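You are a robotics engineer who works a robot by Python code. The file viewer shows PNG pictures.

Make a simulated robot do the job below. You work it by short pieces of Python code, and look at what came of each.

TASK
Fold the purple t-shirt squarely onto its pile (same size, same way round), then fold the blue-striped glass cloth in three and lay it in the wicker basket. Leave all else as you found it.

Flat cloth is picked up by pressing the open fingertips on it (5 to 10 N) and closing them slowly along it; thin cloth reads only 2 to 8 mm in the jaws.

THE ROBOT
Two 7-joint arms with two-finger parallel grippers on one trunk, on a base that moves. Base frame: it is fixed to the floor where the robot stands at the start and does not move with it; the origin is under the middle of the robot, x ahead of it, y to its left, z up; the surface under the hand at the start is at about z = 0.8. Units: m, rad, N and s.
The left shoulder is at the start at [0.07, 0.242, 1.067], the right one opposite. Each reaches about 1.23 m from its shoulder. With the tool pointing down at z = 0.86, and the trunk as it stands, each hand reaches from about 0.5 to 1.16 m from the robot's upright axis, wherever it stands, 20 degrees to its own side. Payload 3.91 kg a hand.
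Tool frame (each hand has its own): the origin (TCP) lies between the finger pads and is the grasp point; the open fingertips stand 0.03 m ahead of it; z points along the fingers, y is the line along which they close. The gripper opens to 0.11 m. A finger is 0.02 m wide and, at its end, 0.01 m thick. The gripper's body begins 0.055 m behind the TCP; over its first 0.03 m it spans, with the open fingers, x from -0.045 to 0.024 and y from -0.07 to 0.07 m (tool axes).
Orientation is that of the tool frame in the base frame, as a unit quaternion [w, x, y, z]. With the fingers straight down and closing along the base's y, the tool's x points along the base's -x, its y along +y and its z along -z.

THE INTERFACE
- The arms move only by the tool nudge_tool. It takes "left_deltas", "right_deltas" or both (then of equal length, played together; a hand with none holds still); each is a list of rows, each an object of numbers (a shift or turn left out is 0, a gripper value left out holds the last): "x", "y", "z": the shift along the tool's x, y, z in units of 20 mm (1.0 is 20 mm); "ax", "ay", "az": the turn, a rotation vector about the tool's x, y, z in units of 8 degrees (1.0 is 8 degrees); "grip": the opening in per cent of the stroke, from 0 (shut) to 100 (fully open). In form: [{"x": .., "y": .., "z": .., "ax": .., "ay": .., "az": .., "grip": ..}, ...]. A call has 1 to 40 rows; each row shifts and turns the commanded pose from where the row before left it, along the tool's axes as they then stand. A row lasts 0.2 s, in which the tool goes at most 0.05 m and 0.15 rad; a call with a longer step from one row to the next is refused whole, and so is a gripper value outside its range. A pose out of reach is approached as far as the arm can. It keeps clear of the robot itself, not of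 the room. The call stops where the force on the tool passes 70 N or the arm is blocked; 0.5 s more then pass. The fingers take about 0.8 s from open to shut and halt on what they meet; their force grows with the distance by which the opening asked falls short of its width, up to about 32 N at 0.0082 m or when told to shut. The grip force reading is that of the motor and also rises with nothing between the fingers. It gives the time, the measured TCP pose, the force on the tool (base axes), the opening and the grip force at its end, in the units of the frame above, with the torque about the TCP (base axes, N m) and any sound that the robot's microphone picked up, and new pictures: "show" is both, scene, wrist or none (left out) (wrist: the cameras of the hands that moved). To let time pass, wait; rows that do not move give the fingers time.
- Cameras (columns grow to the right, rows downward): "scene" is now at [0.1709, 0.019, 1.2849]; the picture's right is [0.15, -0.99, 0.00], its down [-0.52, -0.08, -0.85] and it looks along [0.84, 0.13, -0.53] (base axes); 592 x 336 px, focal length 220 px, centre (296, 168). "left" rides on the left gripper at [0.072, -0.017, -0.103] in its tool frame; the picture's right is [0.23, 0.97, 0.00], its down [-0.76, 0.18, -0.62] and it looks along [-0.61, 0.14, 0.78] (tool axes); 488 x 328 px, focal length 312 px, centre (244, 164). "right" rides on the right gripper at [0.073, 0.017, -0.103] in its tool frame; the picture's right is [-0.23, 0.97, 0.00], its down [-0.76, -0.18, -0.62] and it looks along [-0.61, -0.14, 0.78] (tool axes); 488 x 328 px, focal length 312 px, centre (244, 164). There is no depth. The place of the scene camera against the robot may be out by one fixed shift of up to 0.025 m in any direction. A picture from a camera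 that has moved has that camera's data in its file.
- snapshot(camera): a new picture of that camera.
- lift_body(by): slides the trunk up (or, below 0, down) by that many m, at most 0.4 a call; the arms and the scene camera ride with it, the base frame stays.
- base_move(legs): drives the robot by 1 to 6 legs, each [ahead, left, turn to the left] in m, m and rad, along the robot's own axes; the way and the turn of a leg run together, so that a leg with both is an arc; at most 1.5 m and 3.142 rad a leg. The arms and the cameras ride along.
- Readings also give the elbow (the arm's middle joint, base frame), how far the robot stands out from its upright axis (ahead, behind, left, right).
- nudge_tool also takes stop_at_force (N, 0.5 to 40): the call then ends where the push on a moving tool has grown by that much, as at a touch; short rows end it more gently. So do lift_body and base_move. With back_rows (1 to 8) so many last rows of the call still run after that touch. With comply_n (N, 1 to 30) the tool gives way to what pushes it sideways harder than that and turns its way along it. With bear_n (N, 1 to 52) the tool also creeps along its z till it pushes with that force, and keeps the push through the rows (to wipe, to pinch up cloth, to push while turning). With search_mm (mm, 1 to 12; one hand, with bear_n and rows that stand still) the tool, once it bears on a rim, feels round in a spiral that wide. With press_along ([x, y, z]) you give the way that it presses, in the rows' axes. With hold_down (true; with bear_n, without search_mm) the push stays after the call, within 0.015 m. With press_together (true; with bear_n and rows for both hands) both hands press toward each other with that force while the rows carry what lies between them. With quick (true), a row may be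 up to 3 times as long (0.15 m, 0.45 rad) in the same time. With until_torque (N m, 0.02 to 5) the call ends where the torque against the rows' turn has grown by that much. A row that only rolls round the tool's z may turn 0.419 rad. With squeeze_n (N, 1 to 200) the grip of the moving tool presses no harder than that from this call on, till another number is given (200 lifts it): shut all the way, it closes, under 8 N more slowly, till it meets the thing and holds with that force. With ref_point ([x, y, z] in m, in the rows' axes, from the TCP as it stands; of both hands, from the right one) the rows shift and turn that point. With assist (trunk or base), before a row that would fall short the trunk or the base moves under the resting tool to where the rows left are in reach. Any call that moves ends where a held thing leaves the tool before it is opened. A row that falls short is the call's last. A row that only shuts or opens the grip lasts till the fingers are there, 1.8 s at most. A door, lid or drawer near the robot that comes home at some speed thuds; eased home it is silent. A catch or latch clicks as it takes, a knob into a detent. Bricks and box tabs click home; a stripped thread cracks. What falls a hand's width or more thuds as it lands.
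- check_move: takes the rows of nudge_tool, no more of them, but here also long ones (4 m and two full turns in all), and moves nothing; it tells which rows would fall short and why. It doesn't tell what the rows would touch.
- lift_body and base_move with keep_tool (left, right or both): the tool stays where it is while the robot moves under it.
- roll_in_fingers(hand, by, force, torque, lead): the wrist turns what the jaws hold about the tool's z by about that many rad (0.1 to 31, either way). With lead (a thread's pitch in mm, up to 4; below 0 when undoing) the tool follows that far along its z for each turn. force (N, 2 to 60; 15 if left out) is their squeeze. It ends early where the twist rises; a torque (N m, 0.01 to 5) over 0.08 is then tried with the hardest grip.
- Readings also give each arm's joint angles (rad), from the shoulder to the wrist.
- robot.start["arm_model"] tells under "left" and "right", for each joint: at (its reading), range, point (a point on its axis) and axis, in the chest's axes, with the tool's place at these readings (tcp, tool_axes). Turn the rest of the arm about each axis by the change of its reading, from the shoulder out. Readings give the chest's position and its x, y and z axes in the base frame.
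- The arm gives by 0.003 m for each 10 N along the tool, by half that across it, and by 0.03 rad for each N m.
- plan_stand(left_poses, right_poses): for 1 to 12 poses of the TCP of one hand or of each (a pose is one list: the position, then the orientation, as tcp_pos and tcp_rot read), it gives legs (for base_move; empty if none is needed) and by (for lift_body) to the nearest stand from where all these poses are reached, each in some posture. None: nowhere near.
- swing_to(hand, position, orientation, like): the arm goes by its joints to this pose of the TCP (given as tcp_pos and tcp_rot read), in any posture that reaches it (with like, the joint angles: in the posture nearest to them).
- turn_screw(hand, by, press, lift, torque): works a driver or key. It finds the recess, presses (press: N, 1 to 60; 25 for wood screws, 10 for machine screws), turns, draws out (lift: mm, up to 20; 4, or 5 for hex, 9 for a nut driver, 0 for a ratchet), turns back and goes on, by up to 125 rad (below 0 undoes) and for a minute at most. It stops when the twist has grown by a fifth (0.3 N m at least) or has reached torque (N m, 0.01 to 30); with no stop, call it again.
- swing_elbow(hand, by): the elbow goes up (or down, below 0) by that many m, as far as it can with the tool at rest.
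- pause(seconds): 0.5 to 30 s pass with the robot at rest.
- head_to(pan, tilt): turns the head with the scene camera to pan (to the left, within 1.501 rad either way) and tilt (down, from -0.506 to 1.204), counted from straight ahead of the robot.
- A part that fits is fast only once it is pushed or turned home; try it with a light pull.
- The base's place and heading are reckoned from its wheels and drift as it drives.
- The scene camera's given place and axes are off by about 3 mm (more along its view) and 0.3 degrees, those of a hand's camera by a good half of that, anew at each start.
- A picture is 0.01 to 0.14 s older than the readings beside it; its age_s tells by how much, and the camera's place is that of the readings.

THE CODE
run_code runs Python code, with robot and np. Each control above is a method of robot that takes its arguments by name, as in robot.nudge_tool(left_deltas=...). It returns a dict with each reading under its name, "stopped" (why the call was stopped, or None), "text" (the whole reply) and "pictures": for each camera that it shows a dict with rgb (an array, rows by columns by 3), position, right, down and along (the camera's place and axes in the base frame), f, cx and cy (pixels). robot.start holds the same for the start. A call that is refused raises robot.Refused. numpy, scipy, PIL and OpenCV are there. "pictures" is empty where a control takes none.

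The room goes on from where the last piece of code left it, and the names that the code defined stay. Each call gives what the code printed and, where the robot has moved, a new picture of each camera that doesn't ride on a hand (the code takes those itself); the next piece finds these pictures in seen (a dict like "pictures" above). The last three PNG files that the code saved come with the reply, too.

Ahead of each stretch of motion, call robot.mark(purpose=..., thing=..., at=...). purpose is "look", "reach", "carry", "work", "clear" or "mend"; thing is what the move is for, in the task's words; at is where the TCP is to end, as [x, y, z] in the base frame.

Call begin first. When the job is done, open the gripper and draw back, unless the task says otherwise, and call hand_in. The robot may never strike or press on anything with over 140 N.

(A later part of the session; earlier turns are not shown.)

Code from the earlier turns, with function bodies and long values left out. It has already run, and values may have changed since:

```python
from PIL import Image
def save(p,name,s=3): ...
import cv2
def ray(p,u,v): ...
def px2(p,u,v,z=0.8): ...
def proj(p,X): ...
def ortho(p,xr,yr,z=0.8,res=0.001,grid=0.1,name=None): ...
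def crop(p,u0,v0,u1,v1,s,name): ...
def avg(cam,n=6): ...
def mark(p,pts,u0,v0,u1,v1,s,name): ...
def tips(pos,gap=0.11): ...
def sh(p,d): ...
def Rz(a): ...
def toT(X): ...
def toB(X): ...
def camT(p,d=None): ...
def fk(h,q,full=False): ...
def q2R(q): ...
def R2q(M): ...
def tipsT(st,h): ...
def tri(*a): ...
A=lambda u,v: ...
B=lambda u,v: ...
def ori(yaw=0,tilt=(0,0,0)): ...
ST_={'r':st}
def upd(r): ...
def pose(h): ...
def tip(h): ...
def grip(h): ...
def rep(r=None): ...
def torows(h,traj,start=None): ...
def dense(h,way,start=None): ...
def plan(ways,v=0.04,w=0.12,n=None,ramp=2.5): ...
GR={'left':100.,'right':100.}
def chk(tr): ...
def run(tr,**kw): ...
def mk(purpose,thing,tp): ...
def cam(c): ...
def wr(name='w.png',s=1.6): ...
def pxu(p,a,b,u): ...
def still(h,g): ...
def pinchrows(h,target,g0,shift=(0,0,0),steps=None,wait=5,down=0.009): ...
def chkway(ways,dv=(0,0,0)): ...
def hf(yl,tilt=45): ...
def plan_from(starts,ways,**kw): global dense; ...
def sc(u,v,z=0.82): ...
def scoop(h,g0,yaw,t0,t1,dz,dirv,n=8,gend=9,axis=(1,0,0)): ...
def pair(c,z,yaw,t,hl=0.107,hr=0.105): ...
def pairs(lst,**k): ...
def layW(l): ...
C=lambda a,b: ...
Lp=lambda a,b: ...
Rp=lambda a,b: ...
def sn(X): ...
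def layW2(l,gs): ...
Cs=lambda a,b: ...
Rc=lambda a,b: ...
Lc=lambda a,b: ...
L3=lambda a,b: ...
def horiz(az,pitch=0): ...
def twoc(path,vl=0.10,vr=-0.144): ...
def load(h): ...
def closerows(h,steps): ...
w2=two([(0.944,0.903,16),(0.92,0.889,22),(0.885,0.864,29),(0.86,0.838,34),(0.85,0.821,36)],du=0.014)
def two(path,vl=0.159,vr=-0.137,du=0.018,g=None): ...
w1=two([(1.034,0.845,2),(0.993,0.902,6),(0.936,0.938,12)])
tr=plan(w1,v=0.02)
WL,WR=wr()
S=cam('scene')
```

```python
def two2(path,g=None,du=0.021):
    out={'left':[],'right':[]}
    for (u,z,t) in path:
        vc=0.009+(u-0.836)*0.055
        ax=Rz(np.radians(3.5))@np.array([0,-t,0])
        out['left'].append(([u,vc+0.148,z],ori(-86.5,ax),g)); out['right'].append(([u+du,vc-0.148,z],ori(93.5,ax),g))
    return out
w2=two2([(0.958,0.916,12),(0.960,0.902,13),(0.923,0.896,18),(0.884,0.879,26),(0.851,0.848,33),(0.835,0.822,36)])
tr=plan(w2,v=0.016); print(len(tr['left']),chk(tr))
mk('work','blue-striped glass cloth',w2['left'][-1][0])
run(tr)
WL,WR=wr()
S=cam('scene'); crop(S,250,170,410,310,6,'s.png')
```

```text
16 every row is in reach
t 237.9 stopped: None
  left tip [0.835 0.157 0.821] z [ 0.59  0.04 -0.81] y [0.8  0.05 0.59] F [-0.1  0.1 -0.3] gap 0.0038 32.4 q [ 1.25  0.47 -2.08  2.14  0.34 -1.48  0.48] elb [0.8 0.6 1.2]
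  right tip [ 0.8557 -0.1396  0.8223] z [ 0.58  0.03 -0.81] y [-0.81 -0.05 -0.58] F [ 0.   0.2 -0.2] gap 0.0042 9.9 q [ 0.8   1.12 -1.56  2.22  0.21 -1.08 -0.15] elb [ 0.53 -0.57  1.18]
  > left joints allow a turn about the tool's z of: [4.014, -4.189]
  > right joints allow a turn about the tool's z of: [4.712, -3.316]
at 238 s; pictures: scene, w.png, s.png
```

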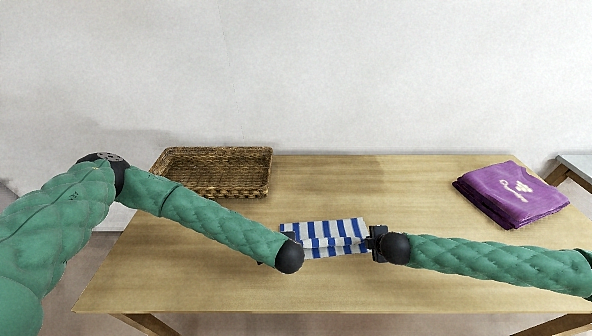

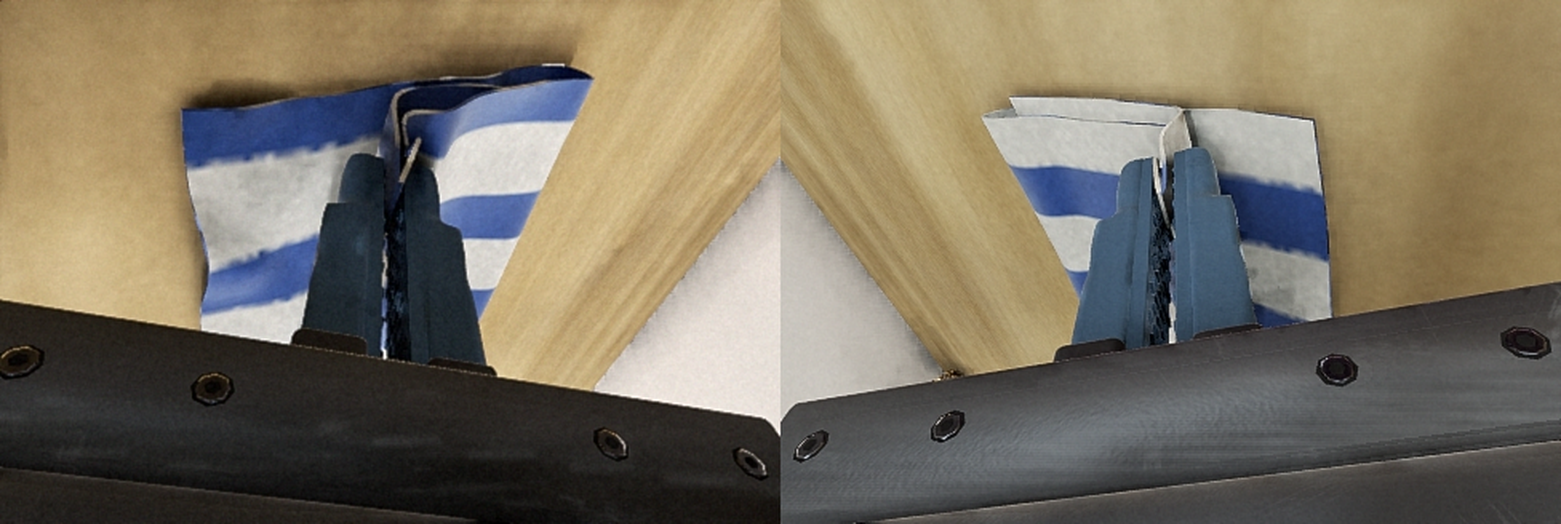

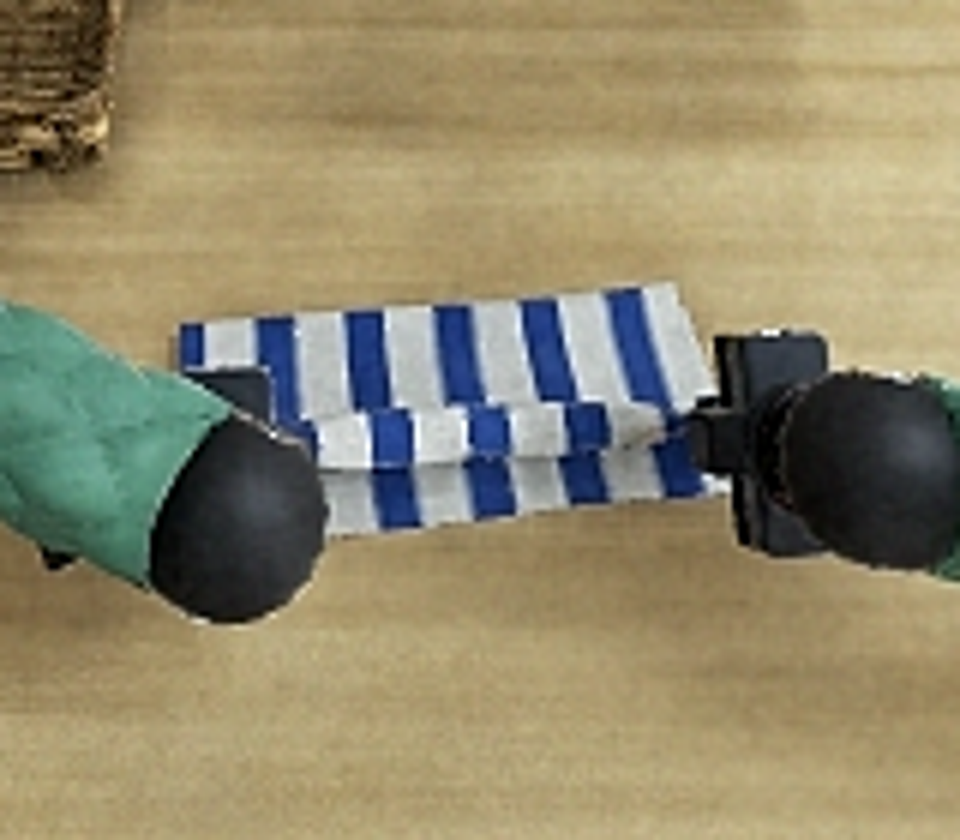

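```python
a=ortho(WL,(0.76,1.0),(0.06,0.22),z=0.803,res=0.0004,grid=0.02)
b=ortho(WR,(0.76,1.0),(-0.20,-0.04),z=0.803,res=0.0004,grid=0.02)
Image.fromarray(np.hstack([a,b])).save('o.png')
crop(WL,220,20,390,130,6,'c1.png'); crop(WR,110,40,280,150,6,'c2.png')
```

```text
at 238 s; pictures: o.png, c1.png, c2.png
```

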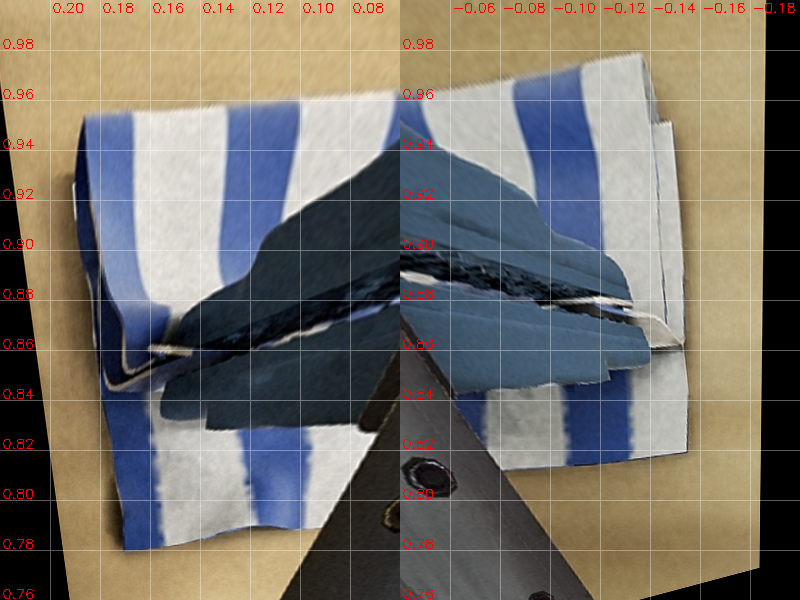

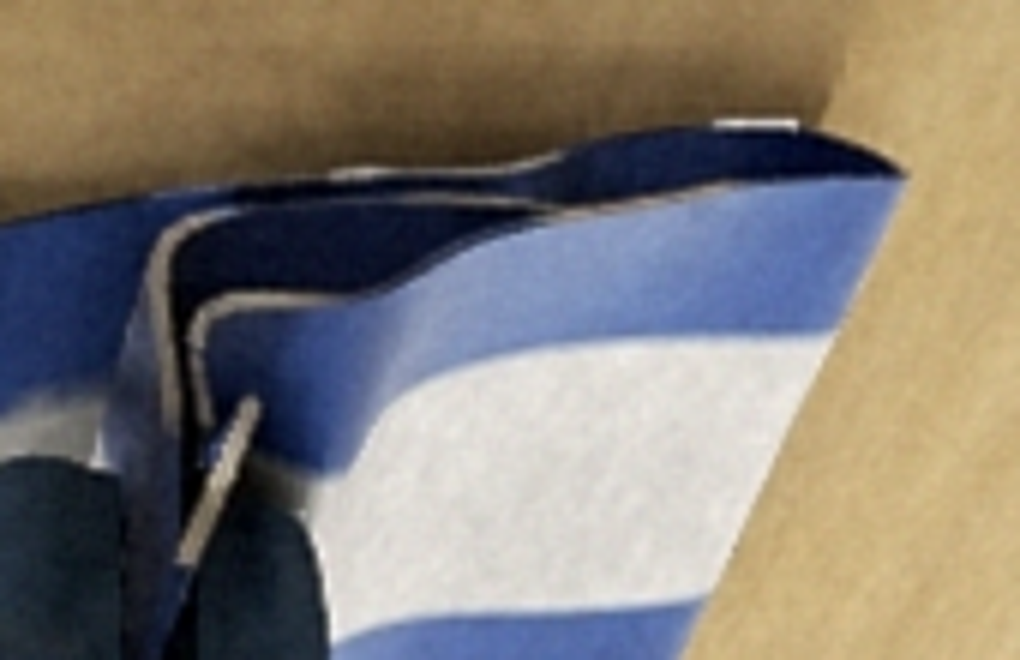

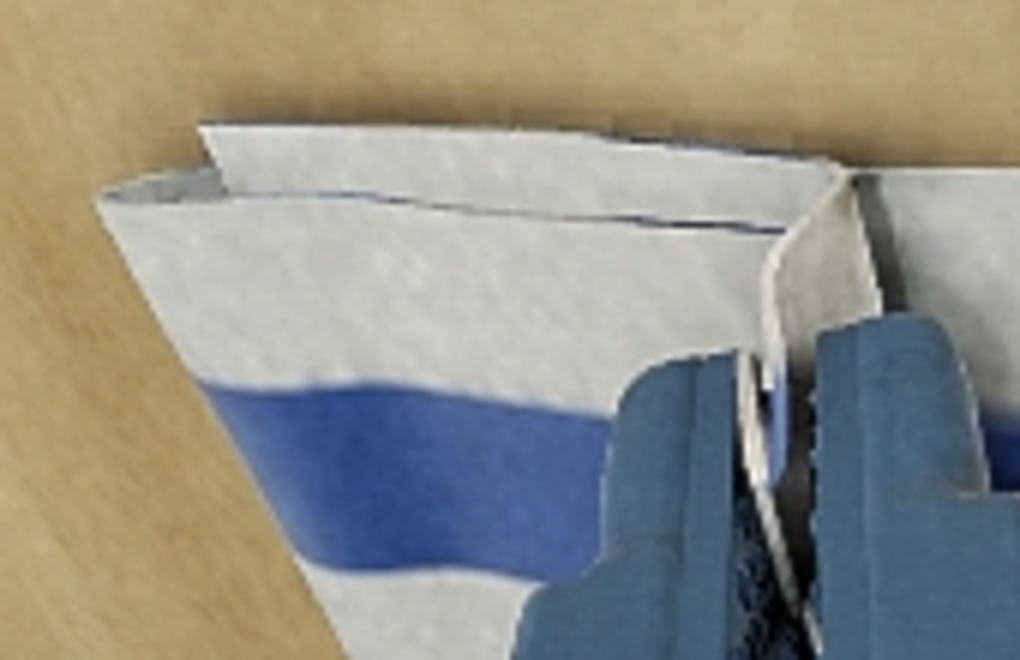

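```python
def two3(path,du=0.021):
    out={'left':[],'right':[]}
    for (u,z,t,g) in path:
        vc=0.009+(u-0.836)*0.055
        ax=Rz(np.radians(3.5))@np.array([0,-t,0])
        out['left'].append(([u,vc+0.148,z],ori(-86.5,ax),g)); out['right'].append(([u+du,vc-0.148,z],ori(93.5,ax),g))
    return out
w3=two3([(0.830,0.824,38,16),(0.818,0.833,38,32),(0.803,0.850,34,45),(0.815,0.876,20,53),(0.862,0.872,4,53)])
tr=plan(w3,v=0.014); print(len(tr['left']),chk(tr))
mk('clear','blue-striped glass cloth',w3['left'][-1][0])
run(tr)
WL,WR=wr()
S=cam('scene'); crop(S,250,170,410,310,6,'s.png')
a=ortho(WL,(0.76,1.0),(0.06,0.22),z=0.805,res=0.0004,grid=0.02)
b=ortho(WR,(0.76,1.0),(-0.20,-0.04),z=0.805,res=0.0004,grid=0.02)
Image.fromarray(np.hstack([a,b])).save('o.png')
```

```text
12 every row is in reach
t 240.6 stopped: None
  left tip [0.8621 0.1583 0.8729] z [ 0.07  0.01 -1.  ] y [1.   0.06 0.07] F [-0.3  0.1 -0.2] gap 0.0581 0.1 q [ 1.36  0.54 -1.89  2.03  1.12 -1.28  0.09] elb [0.8  0.63 1.25]
  right tip [ 0.8828 -0.1374  0.8726] z [ 0.07  0.   -1.  ] y [-1.   -0.06 -0.07] F [-0.1 -0.5 -0.3] gap 0.0581 0.1 q [ 1.06  1.04 -1.53  2.09  1.07 -1.31 -0.52] elb [ 0.6  -0.55  1.22]
  > left joints allow a turn about the tool's z of: [3.316, -3.491]
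  > right joints allow a turn about the tool's z of: [3.665, -2.618]
at 241 s; pictures: scene, w.png, s.png, o.png
```

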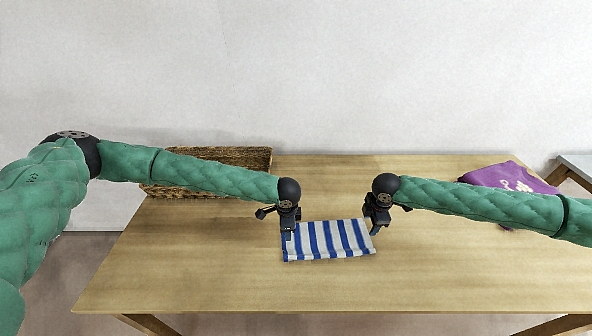

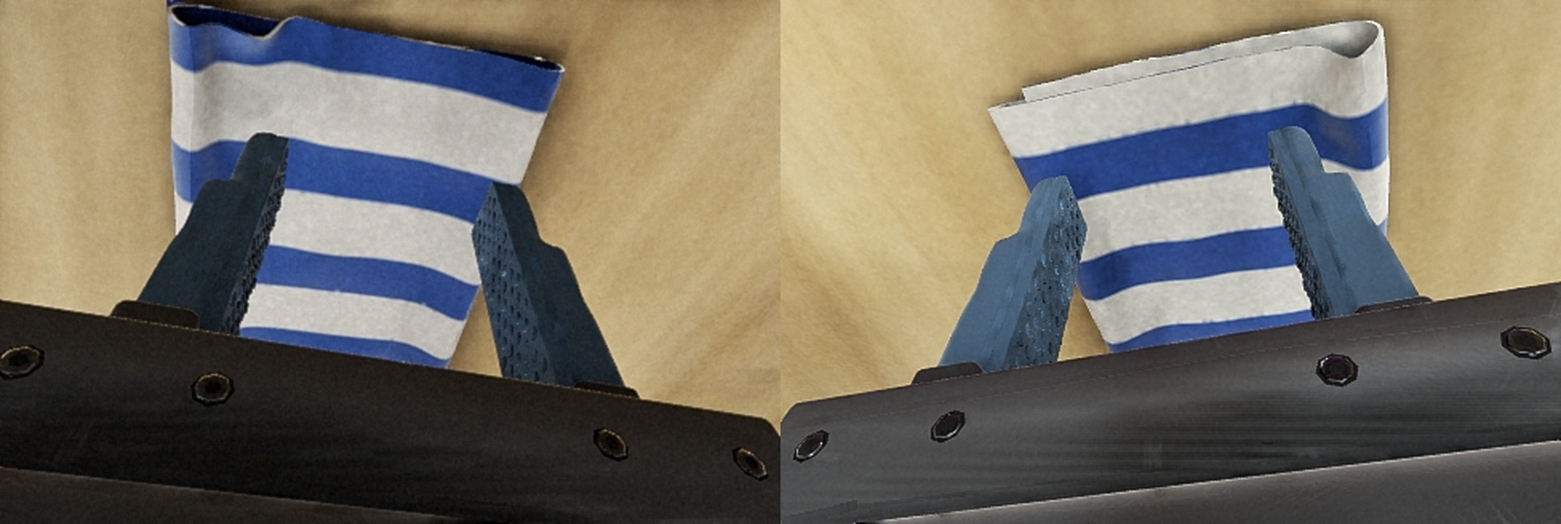

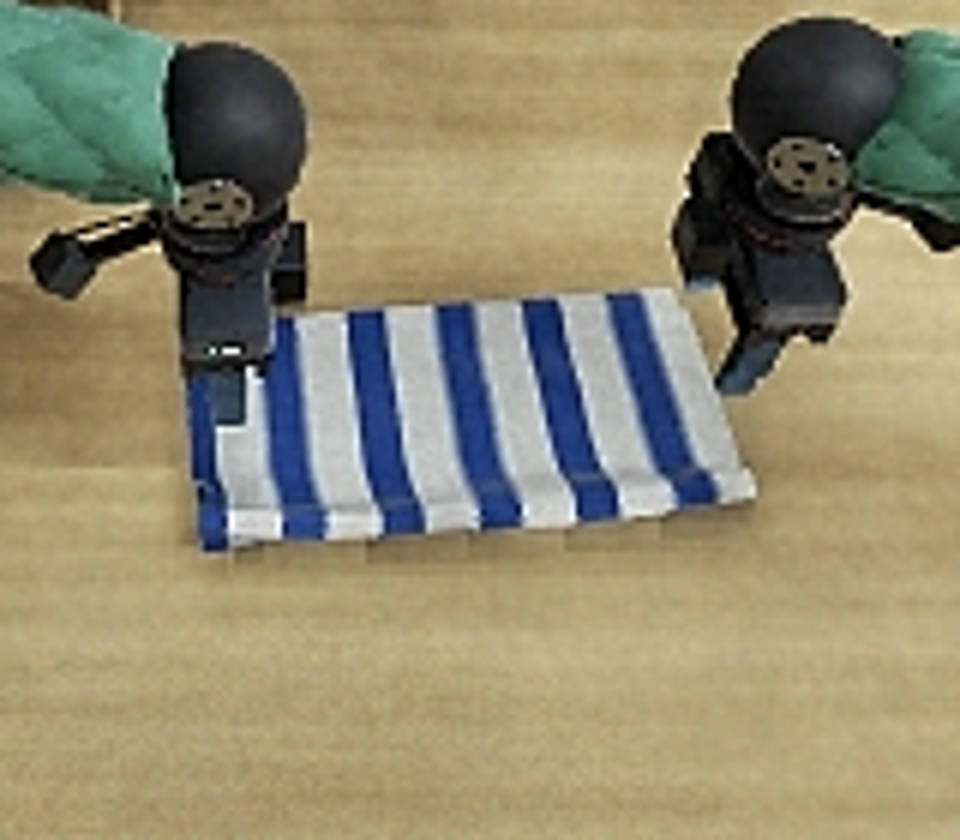

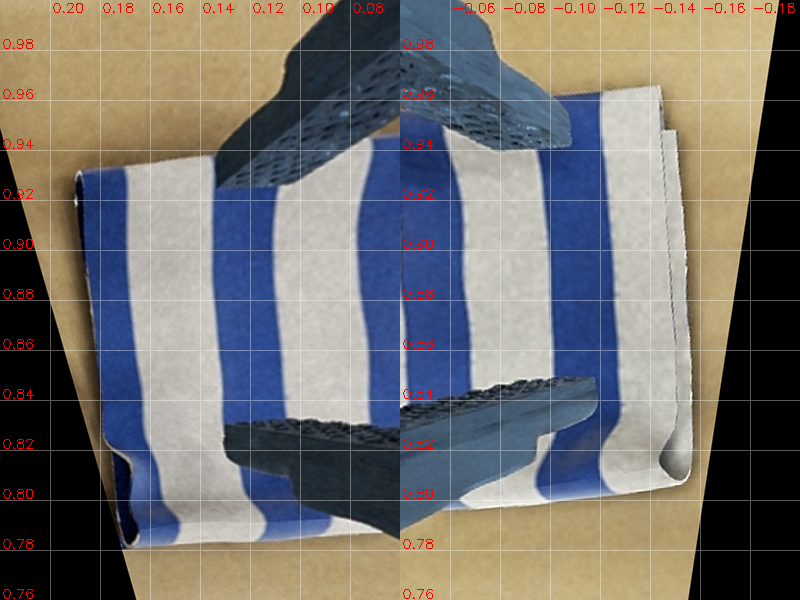

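```python
PL=np.array([0.907,0.165]); PR=np.array([0.938,-0.132])
ax=Rz(np.radians(5.5))@np.array([0,1.0,0])
RL=ori(-84.5,ax); RR=ori(95.5,ax)
ways={'left':[([PL[0]-0.008,PL[1],0.845],RL,62),([PL[0],PL[1],0.817],RL,62)],
      'right':[([PR[0]-0.009,PR[1],0.845],RR,62),([PR[0],PR[1],0.817],RR,62)]}
tr=plan(ways,v=0.02)
print(len(tr['left'])); print(chk(tr))
mk('reach','blue-striped glass cloth',[PL[0],PL[1],0.803])
run(tr)
WL,WR=wr()
a=ortho(WL,(0.78,1.0),(0.06,0.22),z=0.806,res=0.0004,grid=0.02)
b=ortho(WR,(0.78,1.0),(-0.20,-0.04),z=0.806,res=0.0004,grid=0.02)
Image.fromarray(np.hstack([a,b])).save('o.png')
```

```text
7
every row is in reach
t 242.4 stopped: None
  left tip [0.9072 0.1651 0.8169] z [-0.02  0.   -1.  ] y [ 1.    0.09 -0.02] F [-0.1  0.4 -0.2] gap 0.0673 0.0 q [ 1.3   0.52 -1.89  1.84  1.21 -1.22 -0.05] elb [0.8  0.62 1.23]
  right tip [ 0.9382 -0.1321  0.8166] z [-0.01  0.   -1.  ] y [-1.   -0.1   0.01] F [ 0.2 -0.1  0. ] gap 0.0673 0.0 q [ 1.04  0.93 -1.54  1.87  1.15 -1.3  -0.68] elb [ 0.64 -0.51  1.19]
  > left joints allow a turn about the tool's z of: [2.967, -3.84]
  > right joints allow a turn about the tool's z of: [3.84, -2.269]
at 242 s; pictures: scene, w.png, o.png
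```

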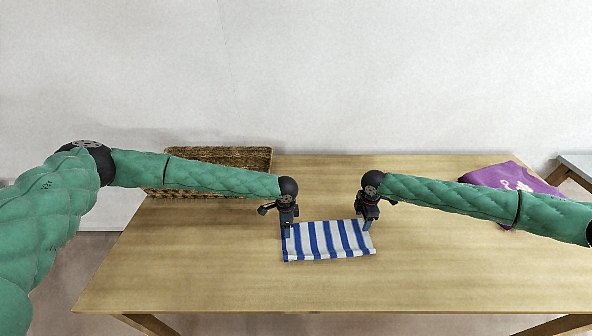

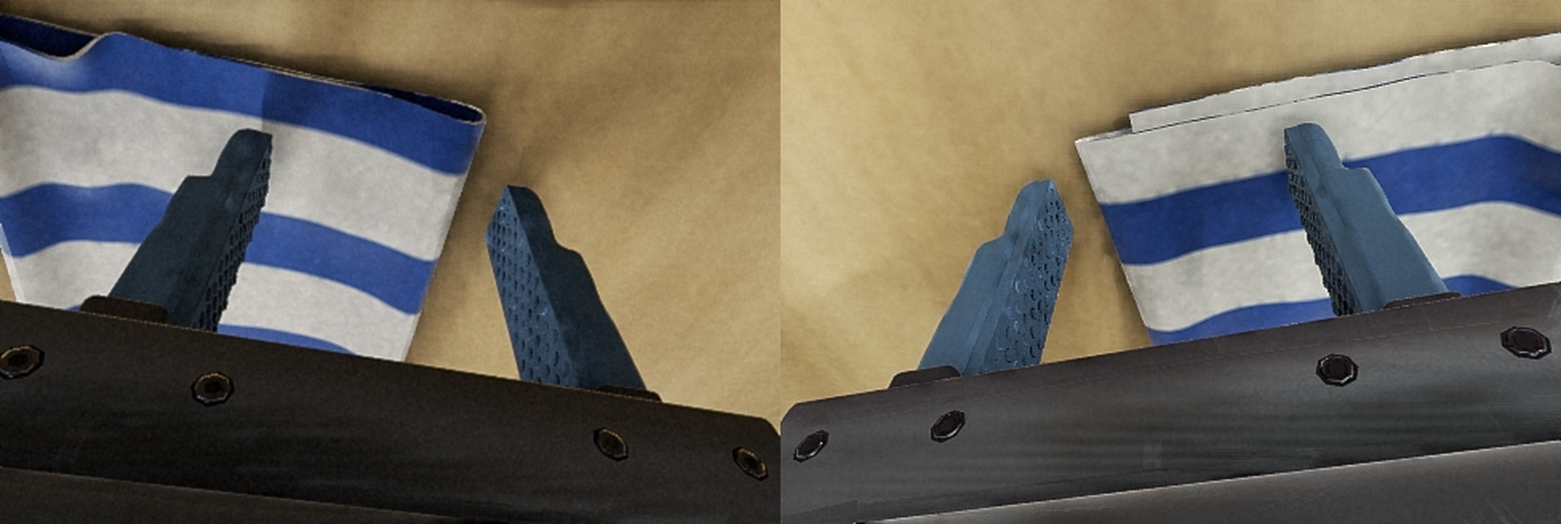

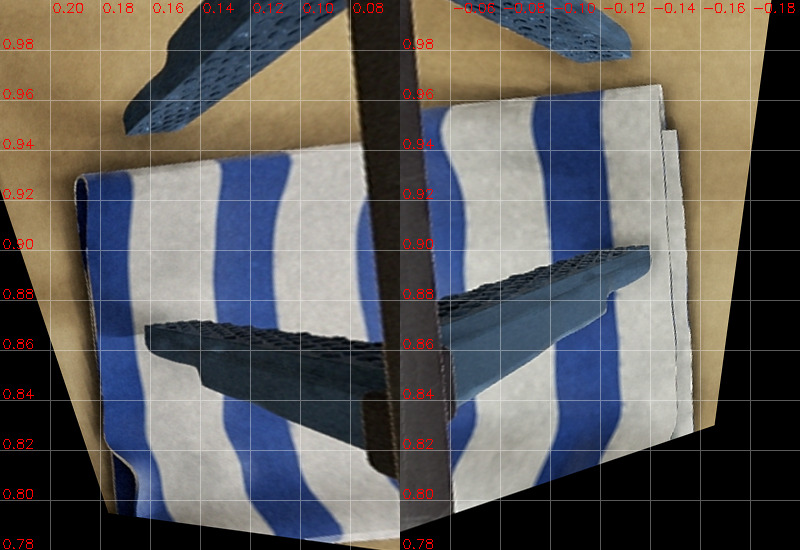

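```python
mk('work','blue-striped glass cloth',[PL[0],PL[1],0.803])
steps=[55,48,41,34,27,20,13,0]
rl=pinchrows('left',(0.908,0.166),62,steps=steps,wait=3,down=0.015)
rr=pinchrows('right',(0.939,-0.131),62,steps=steps,wait=3,down=0.015)
r=upd(robot.nudge_tool(left_deltas=rl,right_deltas=rr,bear_n=7)); GR['left']=GR['right']=0
rep(r)
WL,WR=wr()
crop(WL,150,40,350,200,5,'c1.png'); crop(WR,140,40,340,200,5,'c2.png')
```

```text
t 250.9 stopped: None
  left tip [0.9078 0.1657 0.803 ] z [-0.02  0.   -1.  ] y [ 1.    0.09 -0.02] F [-1.3  0.3  6.8] gap 0.0068 4.6 q [ 1.28  0.51 -1.89  1.82  1.2  -1.21 -0.06] elb [0.8  0.62 1.22]
  right tip [ 0.9392 -0.1309  0.8031] z [-0.02  0.   -1.  ] y [-1.   -0.09  0.02] F [0.1 1.5 6.9] gap 0.0046 31.7 q [ 1.03  0.92 -1.54  1.84  1.14 -1.29 -0.68] elb [ 0.64 -0.51  1.18]
  > left joints allow a turn about the tool's z of: [2.967, -4.189]
  > right joints allow a turn about the tool's z of: [3.84, -2.269]
at 251 s; pictures: scene, w.png, c1.png, c2.png
```

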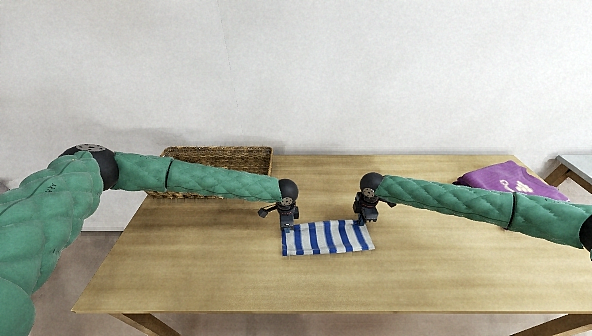

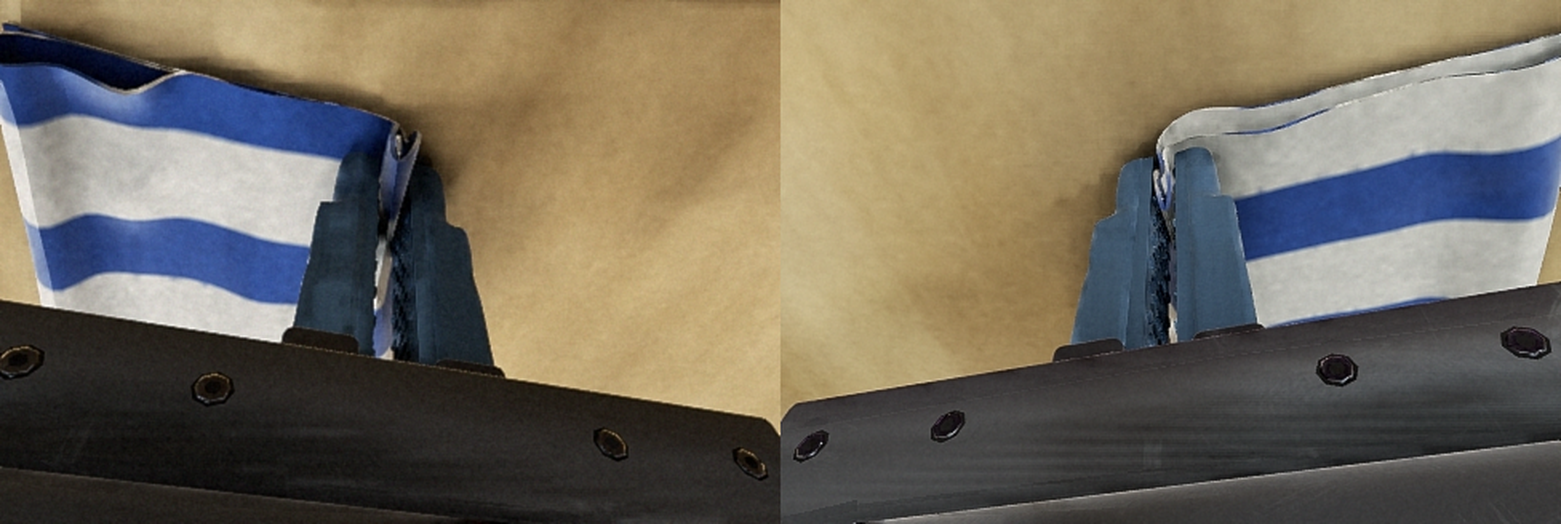

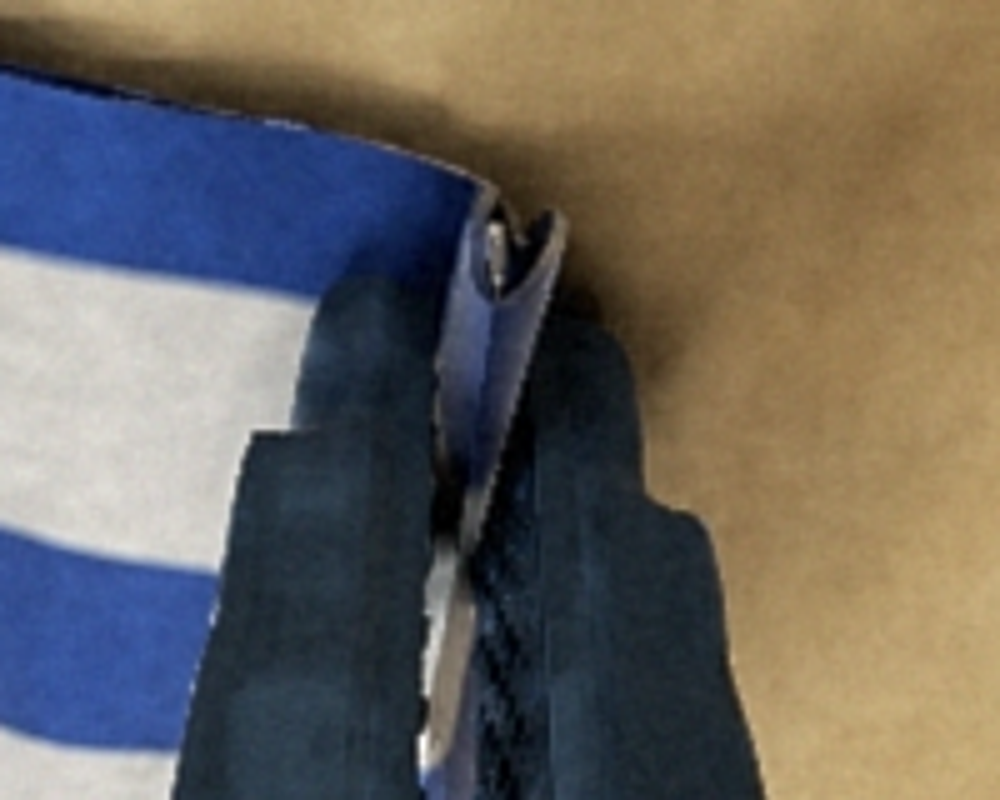

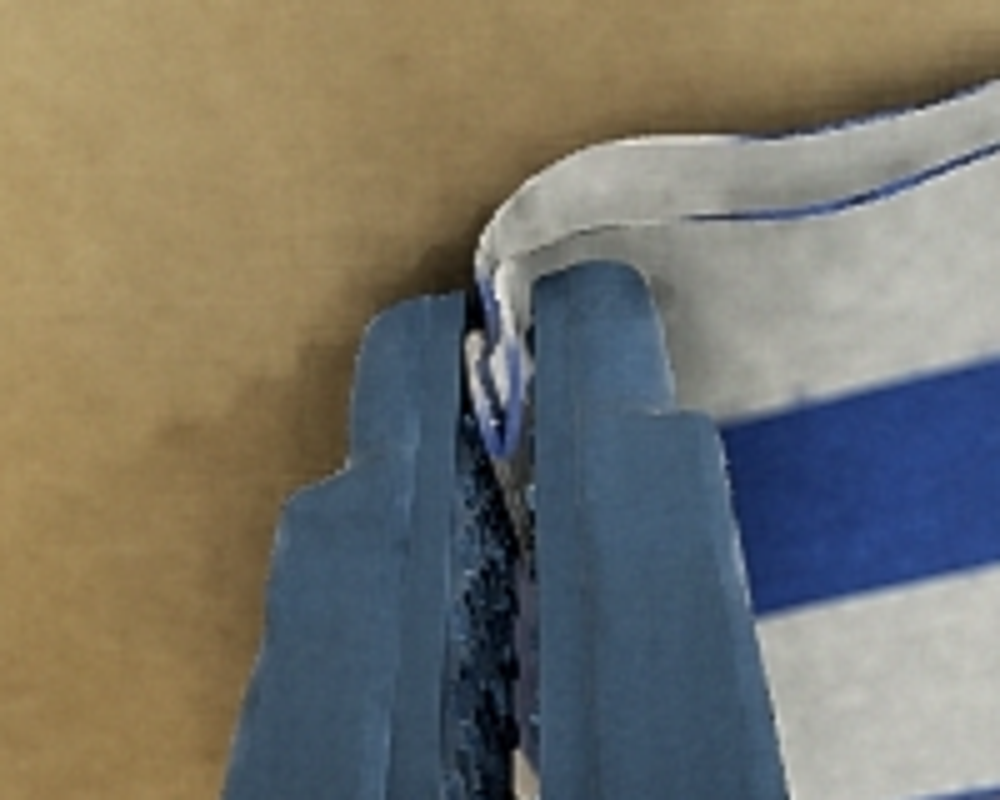

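```python
HS=0.1497
def pair(path):
    "path: (u, v centre, z, yaw, lean toward me, grip)"
    out={'left':[],'right':[]}
    for (u,v,z,y,t,g) in path:
        Rr=Rz(np.radians(y)); ax=Rr@np.array([0,-t,0]); c=np.array([u,v,z]); d=Rr@np.array([0,HS,0])
        out['left'].append((c+d,ori(-90+y,ax),g)); out['right'].append((c-d,ori(90+y,ax),g))
    return out
print(np.linalg.norm(tip('left')-tip('right'))/2)
HS=0.1492
w=pair([(0.905,0.016,0.845,5.8,0,None),(0.885,0.016,0.915,5,0,None),(0.93,0.05,0.99,3,0,None),(1.04,0.13,1.035,0,0,None)])
tr=plan(w,v=0.028); print(len(tr['left']),chk(tr))
mk('carry','blue-striped glass cloth',w['left'][-1][0])
run(tr)
WL,WR=wr()
S=cam('scene'); save(S,'s.png',2)
```

```text
0.14909455149013442
16 every row is in reach
t 255.0 stopped: None
  left tip [1.0399 0.281  1.0316] z [-0. -0. -1.] y [ 1.    0.01 -0.  ] F [-0.2 -0.7 -0.3] gap 0.0065 4.4 q [ 1.54  0.7  -1.74  1.79  1.5  -1.39 -0.46] elb [0.77 0.7  1.35]
  right tip [ 1.0384 -0.0184  1.0316] z [ 0.  0. -1.] y [-1.   -0.01  0.  ] F [ 0.   0.8 -0.6] gap 0.0046 32.0 q [ 1.28  0.73 -1.4   1.81  1.35 -1.59 -0.52] elb [ 0.75 -0.44  1.25]
  > left joints allow a turn about the tool's z of: [2.443, -3.491]
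  > right joints allow a turn about the tool's z of: [3.665, -2.443]
at 255 s; pictures: scene, w.png, s.png
```

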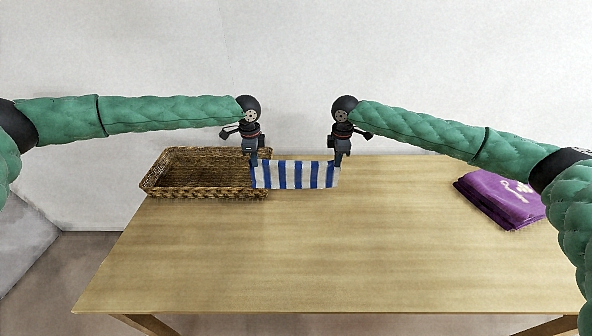

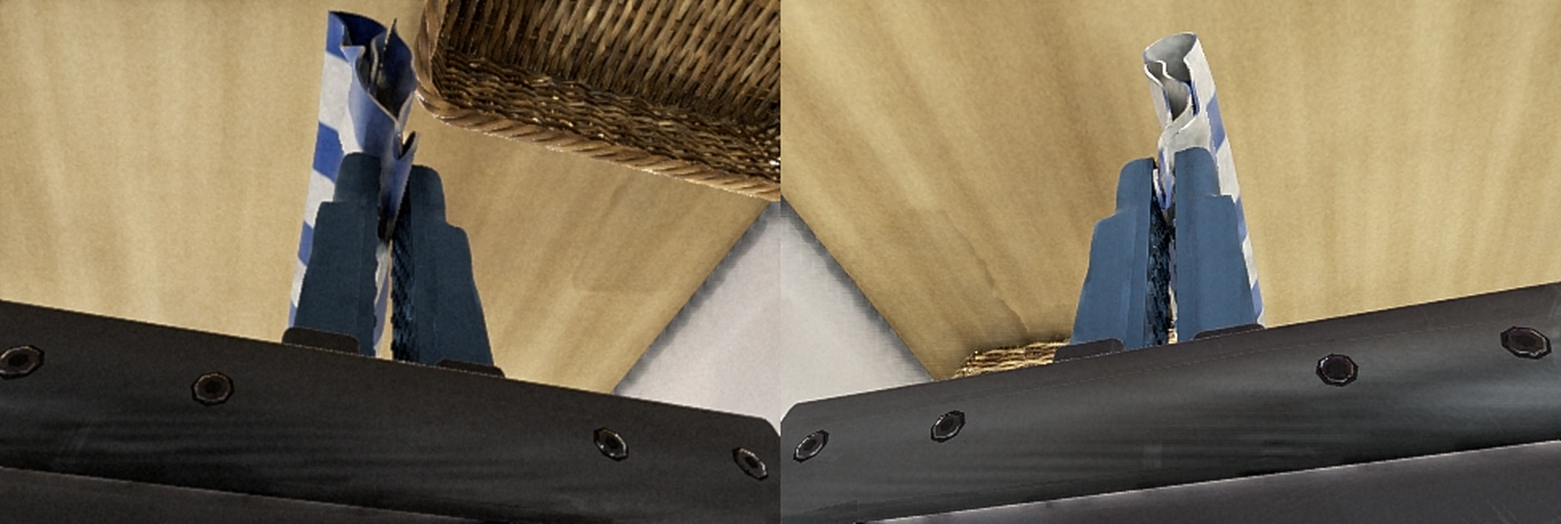

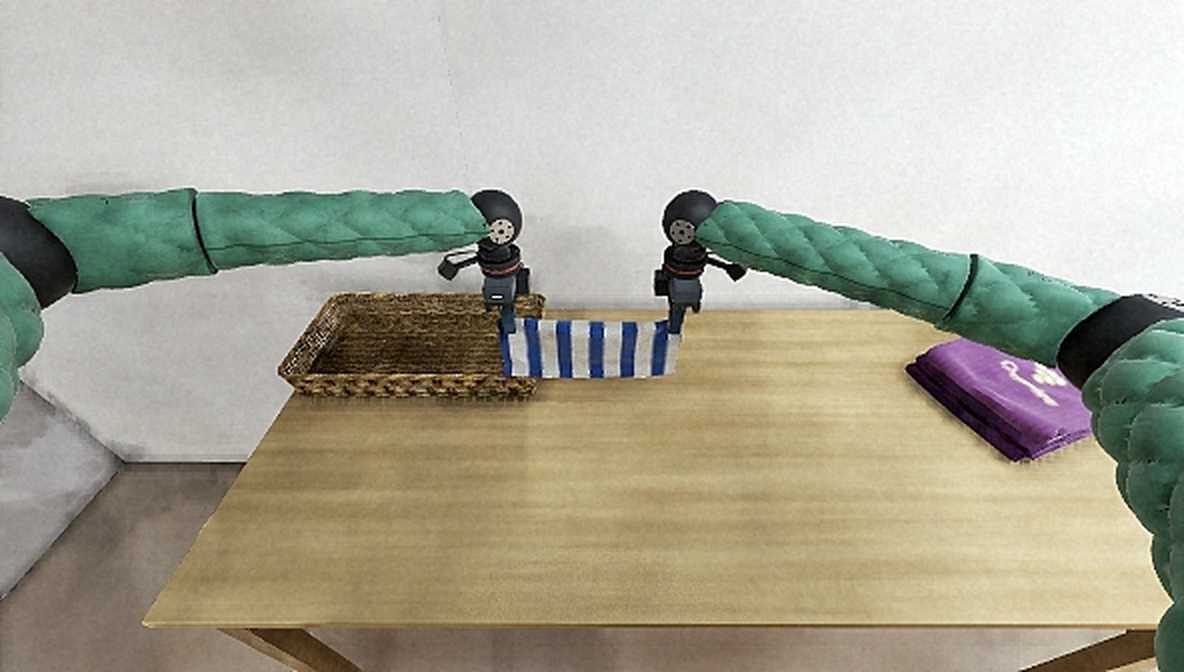

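```python
ortho(S,(1.0,1.45),(0.15,0.9),z=0.885,res=0.0007,grid=0.05,name='o.png')
S_before=S; WL_before=WL
ortho(WL,(1.0,1.40),(0.15,0.45),z=0.885,res=0.0006,grid=0.05,name='o2.png')
print(ST_['r']['text'][-420:])
for nm,(x,y) in dict(fl=(73,313),mid=(300,313.5),r=(560,313)).items(): print(nm,px2(S,x,y,0.8))
```

```text
left joints allow a turn about the tool's z of: [2.443, -3.491]
right joints allow a turn about the tool's z of: [3.665, -2.443]
trunk travel left (down, up): [-0.815, 0.125]
robot x, y, heading: [0.2499, 0.1734, 0.136]
stands out: [0.83, 0.27, 0.65, 0.66]
chest position: [0.2598, 0.1759, 1.3699]
chest axes: [[0.9912, 0.1321, -0.0108], [-0.1322, 0.9912, 0.0001], [0.0107, 0.0013, 0.9999]]
head pan, tilt: [0.0, 0.721]
fl [0.62859459 0.79842357 0.8       ]
mid [0.62867738 0.1177271  0.8       ]
r [ 0.6315437  -0.66165932  0.8       ]
at 255 s; pictures: o.png, o2.png
```

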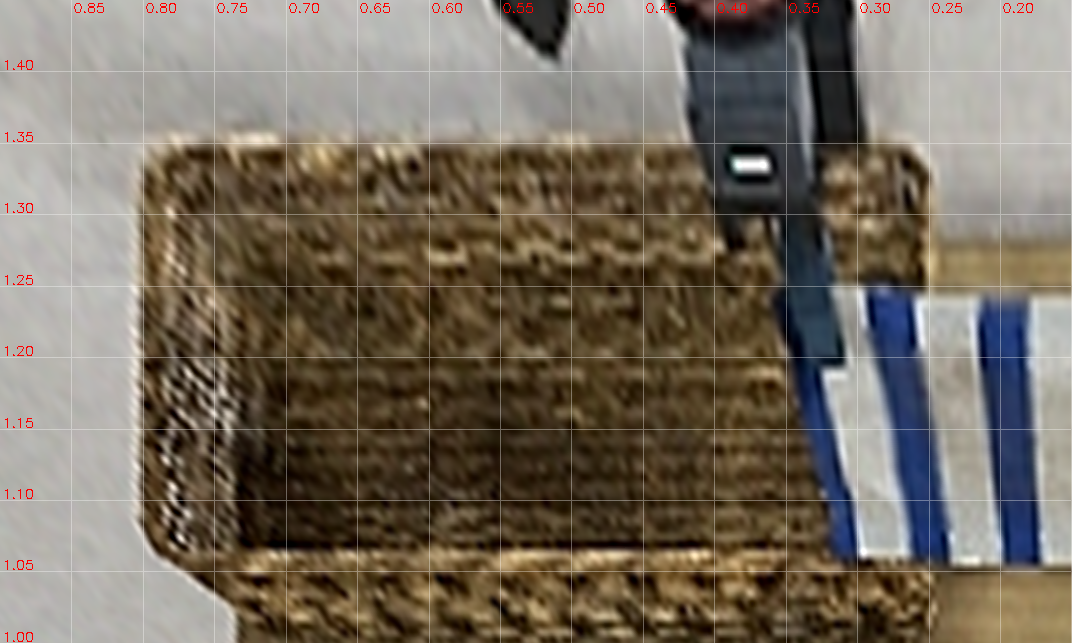

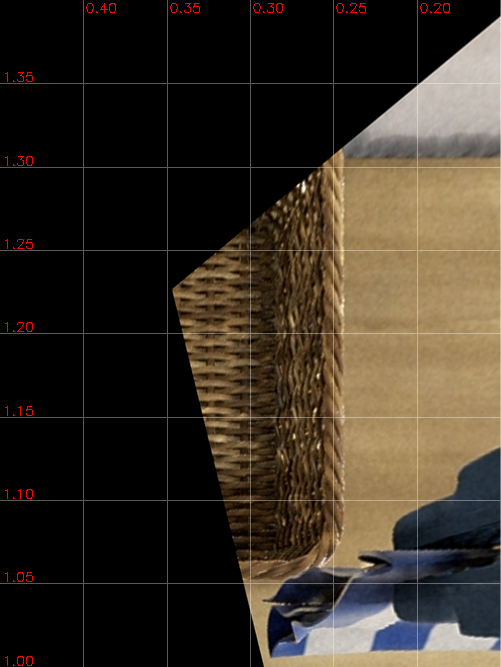

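```python
w=pair([(1.11,0.13,1.0,0,0,None),(1.125,0.13,0.92,0,0,None),(1.19,0.13,0.875,0,0,None),(1.26,0.13,0.815,0,0,None)])
c=chk(plan(w,v=0.03)); print(c)
if c and 'every row is in reach' in c:
    mk('carry','blue-striped glass cloth',[1.04,0.675,1.032])
    r=upd(robot.base_move(legs=[[0.002,0.394,0.0]])); rep(r)
    WL,WR=wr()
    S=cam('scene'); save(S,'s.png',2)
    ortho(S,(1.0,1.45),(0.15,0.9),z=0.885,res=0.0007,grid=0.05,name='o.png')
```

```text
every row is in reach
t 258.3 stopped: None
  left tip [1.0393 0.6765 1.0319] z [-0. -0. -1.] y [ 1.    0.01 -0.  ] F [-0.5 -0.5 -0.5] gap 0.0065 4.6 q [ 1.54  0.7  -1.74  1.79  1.5  -1.39 -0.46] elb [0.77 1.1  1.35]
  right tip [1.0395 0.3776 1.0313] z [-0. -0. -1.] y [-1. -0.  0.] F [ 0.4  0.7 -0.4] gap 0.0046 31.9 q [ 1.28  0.73 -1.4   1.81  1.34 -1.6  -0.52] elb [ 0.75 -0.04  1.25]
at 258 s; pictures: scene, w.png, s.png, o.png
```

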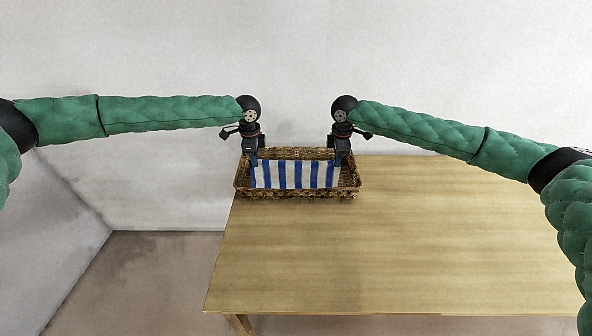

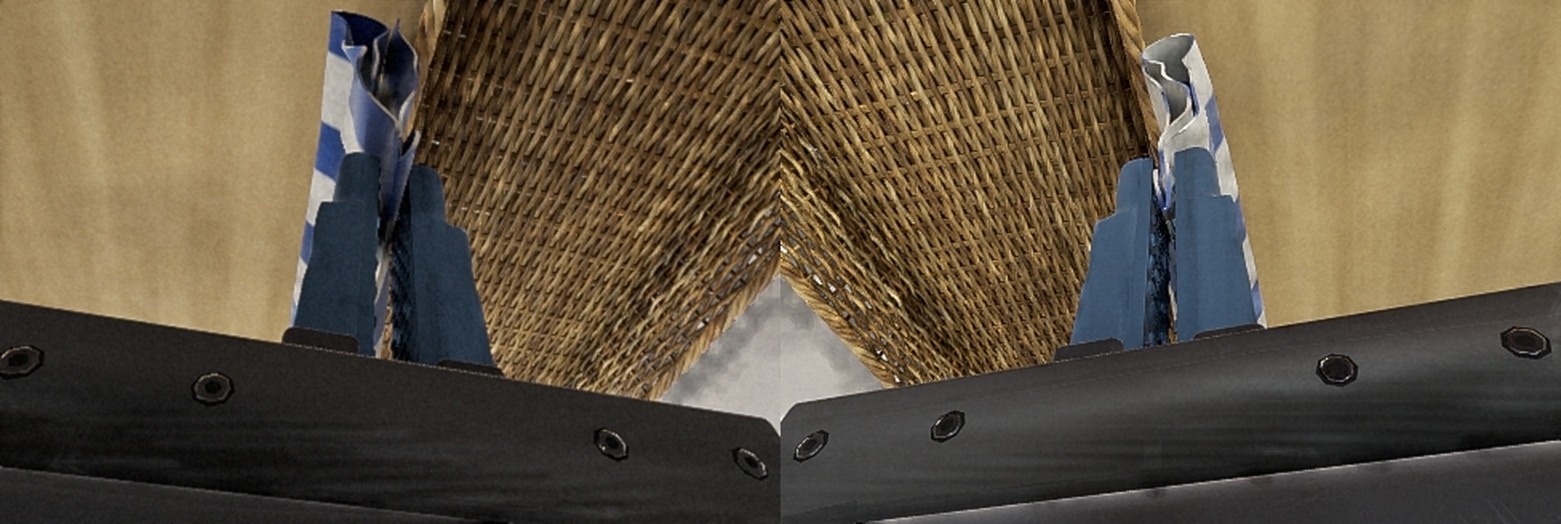

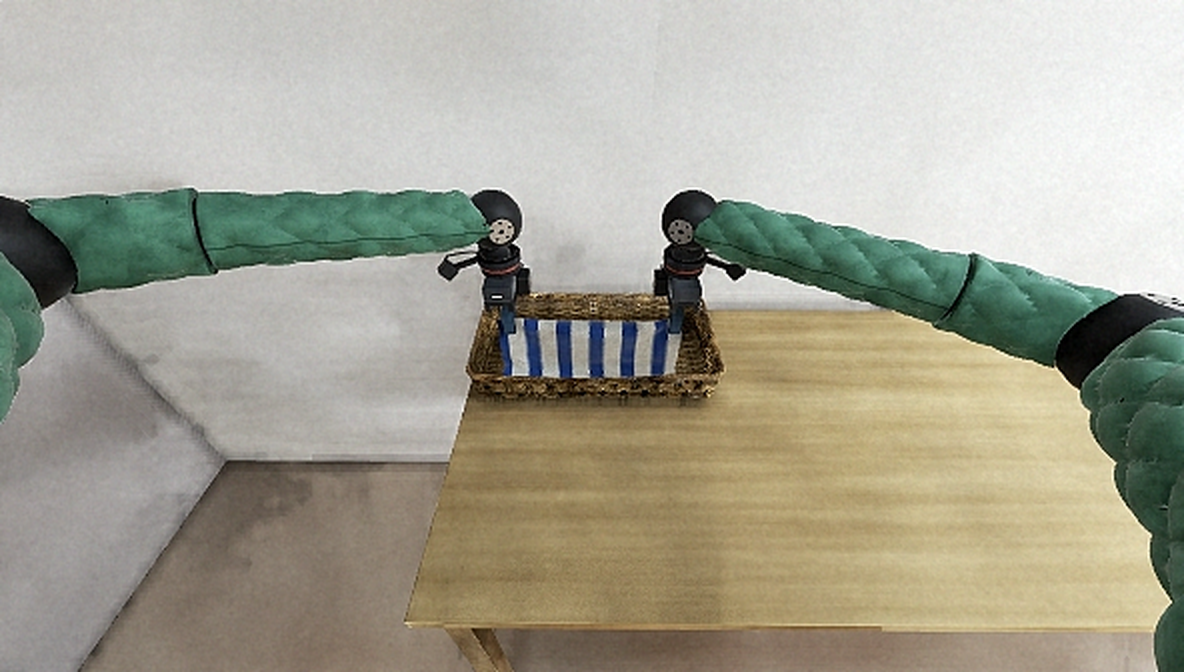

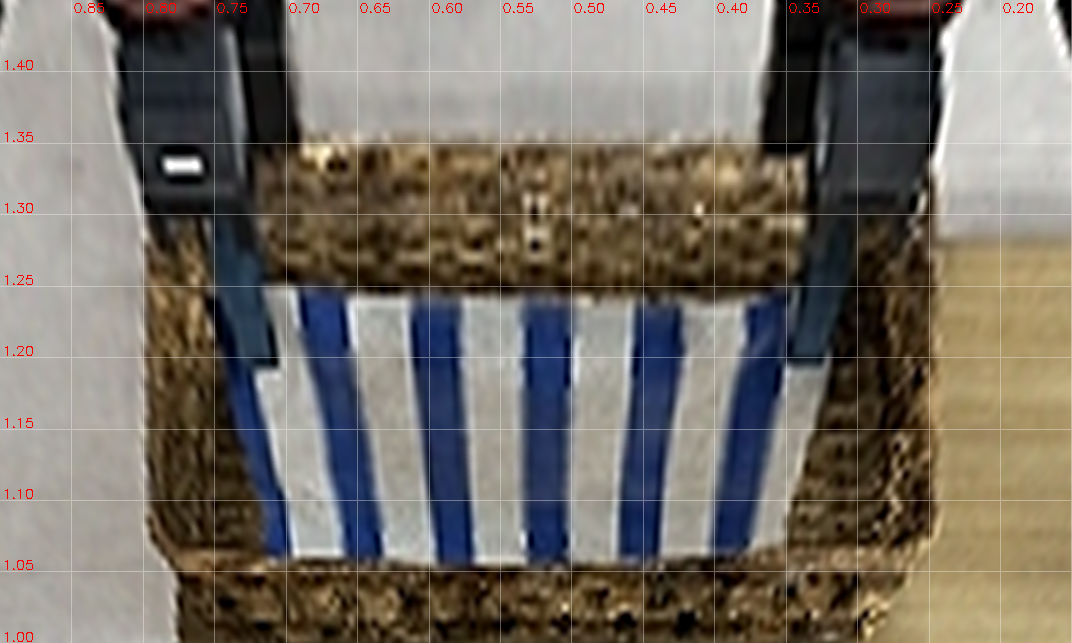

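```python
a=ortho(WL,(1.0,1.40),(0.36,0.70),z=0.808,res=0.0006,grid=0.05)
b=ortho(WR,(1.0,1.40),(0.36,0.70),z=0.808,res=0.0006,grid=0.05)
Image.fromarray(np.hstack([a,b])).save('o.png')
a=ortho(WL,(1.0,1.40),(0.36,0.70),z=0.885,res=0.0006,grid=0.05)
b=ortho(WR,(1.0,1.40),(0.36,0.70),z=0.885,res=0.0006,grid=0.05)
Image.fromarray(np.hstack([a,b])).save('o2.png')
# floor height by matching
res=[]
for z in np.arange(0.795,0.83,0.001):
    a=ortho(WL,(1.12,1.26),(0.50,0.56),z=z,res=0.001,grid=0).astype(float).mean(-1)
    b=ortho(WR,(1.12,1.26),(0.50,0.56),z=z,res=0.001,grid=0).astype(float).mean(-1)
    a=a-cv2.GaussianBlur(a,(0,0),8); b=b-cv2.GaussianBlur(b,(0,0),8)
    m=cv2.matchTemplate(a.astype(np.float32),b[5:-5].astype(np.float32),cv2.TM_CCOEFF_NORMED)
    res.append((round(z,3),round(float(m.max()),2),int(m.argmax())-5))
print(res)
```

```text
[(np.float64(0.795), 0.29, -5), (np.float64(0.796), 0.28, -5), (np.float64(0.797), 0.27, -5), (np.float64(0.798), 0.25, -5), (np.float64(0.799), 0.22, -1), (np.float64(0.8), 0.24, -1), (np.float64(0.801), 0.26, -1), (np.float64(0.802), 0.3, -1), (np.float64(0.803), 0.34, -1), (np.float64(0.804), 0.39, -1), (np.float64(0.805), 0.45, 0), (np.float64(0.806), 0.53, 0), (np.float64(0.807), 0.59, 0), (np.float64(0.808), 0.64, 0), (np.float64(0.809), 0.65, 0), (np.float64(0.81), 0.63, 0), (np.float64(0.811), 0.58, 0), (np.float64(0.812), 0.52, 0), (np.float64(0.813), 0.46, 0), (np.float64(0.814), 0.41, 0), (np.float64(0.815), 0.38, 0), (np.float64(0.816), 0.35, 0), (np.float64(0.817), 0.32, 0), (np.float64(0.818), 0.28, 0), (np.float64(0.819), 0.24, 0), (np.float64(0.82), 0.19, 0), (np.float64(0.821), 0.18, -5), (np.float64(0.822), 0.21, -5), (np.float64(0.823), 0.25, -5), (np.float64(0.824), 0.28, -5), (np.float64(0.825), 0.32, -5),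 (np.float64(0.826), 0.38, -5), (np.float64(0.827), 0.44, -5), (np.float64(0.828), 0.48, -5), (np.float64(0.829), 0.48, -5)]
at 258 s; pictures: o.png, o2.png
```

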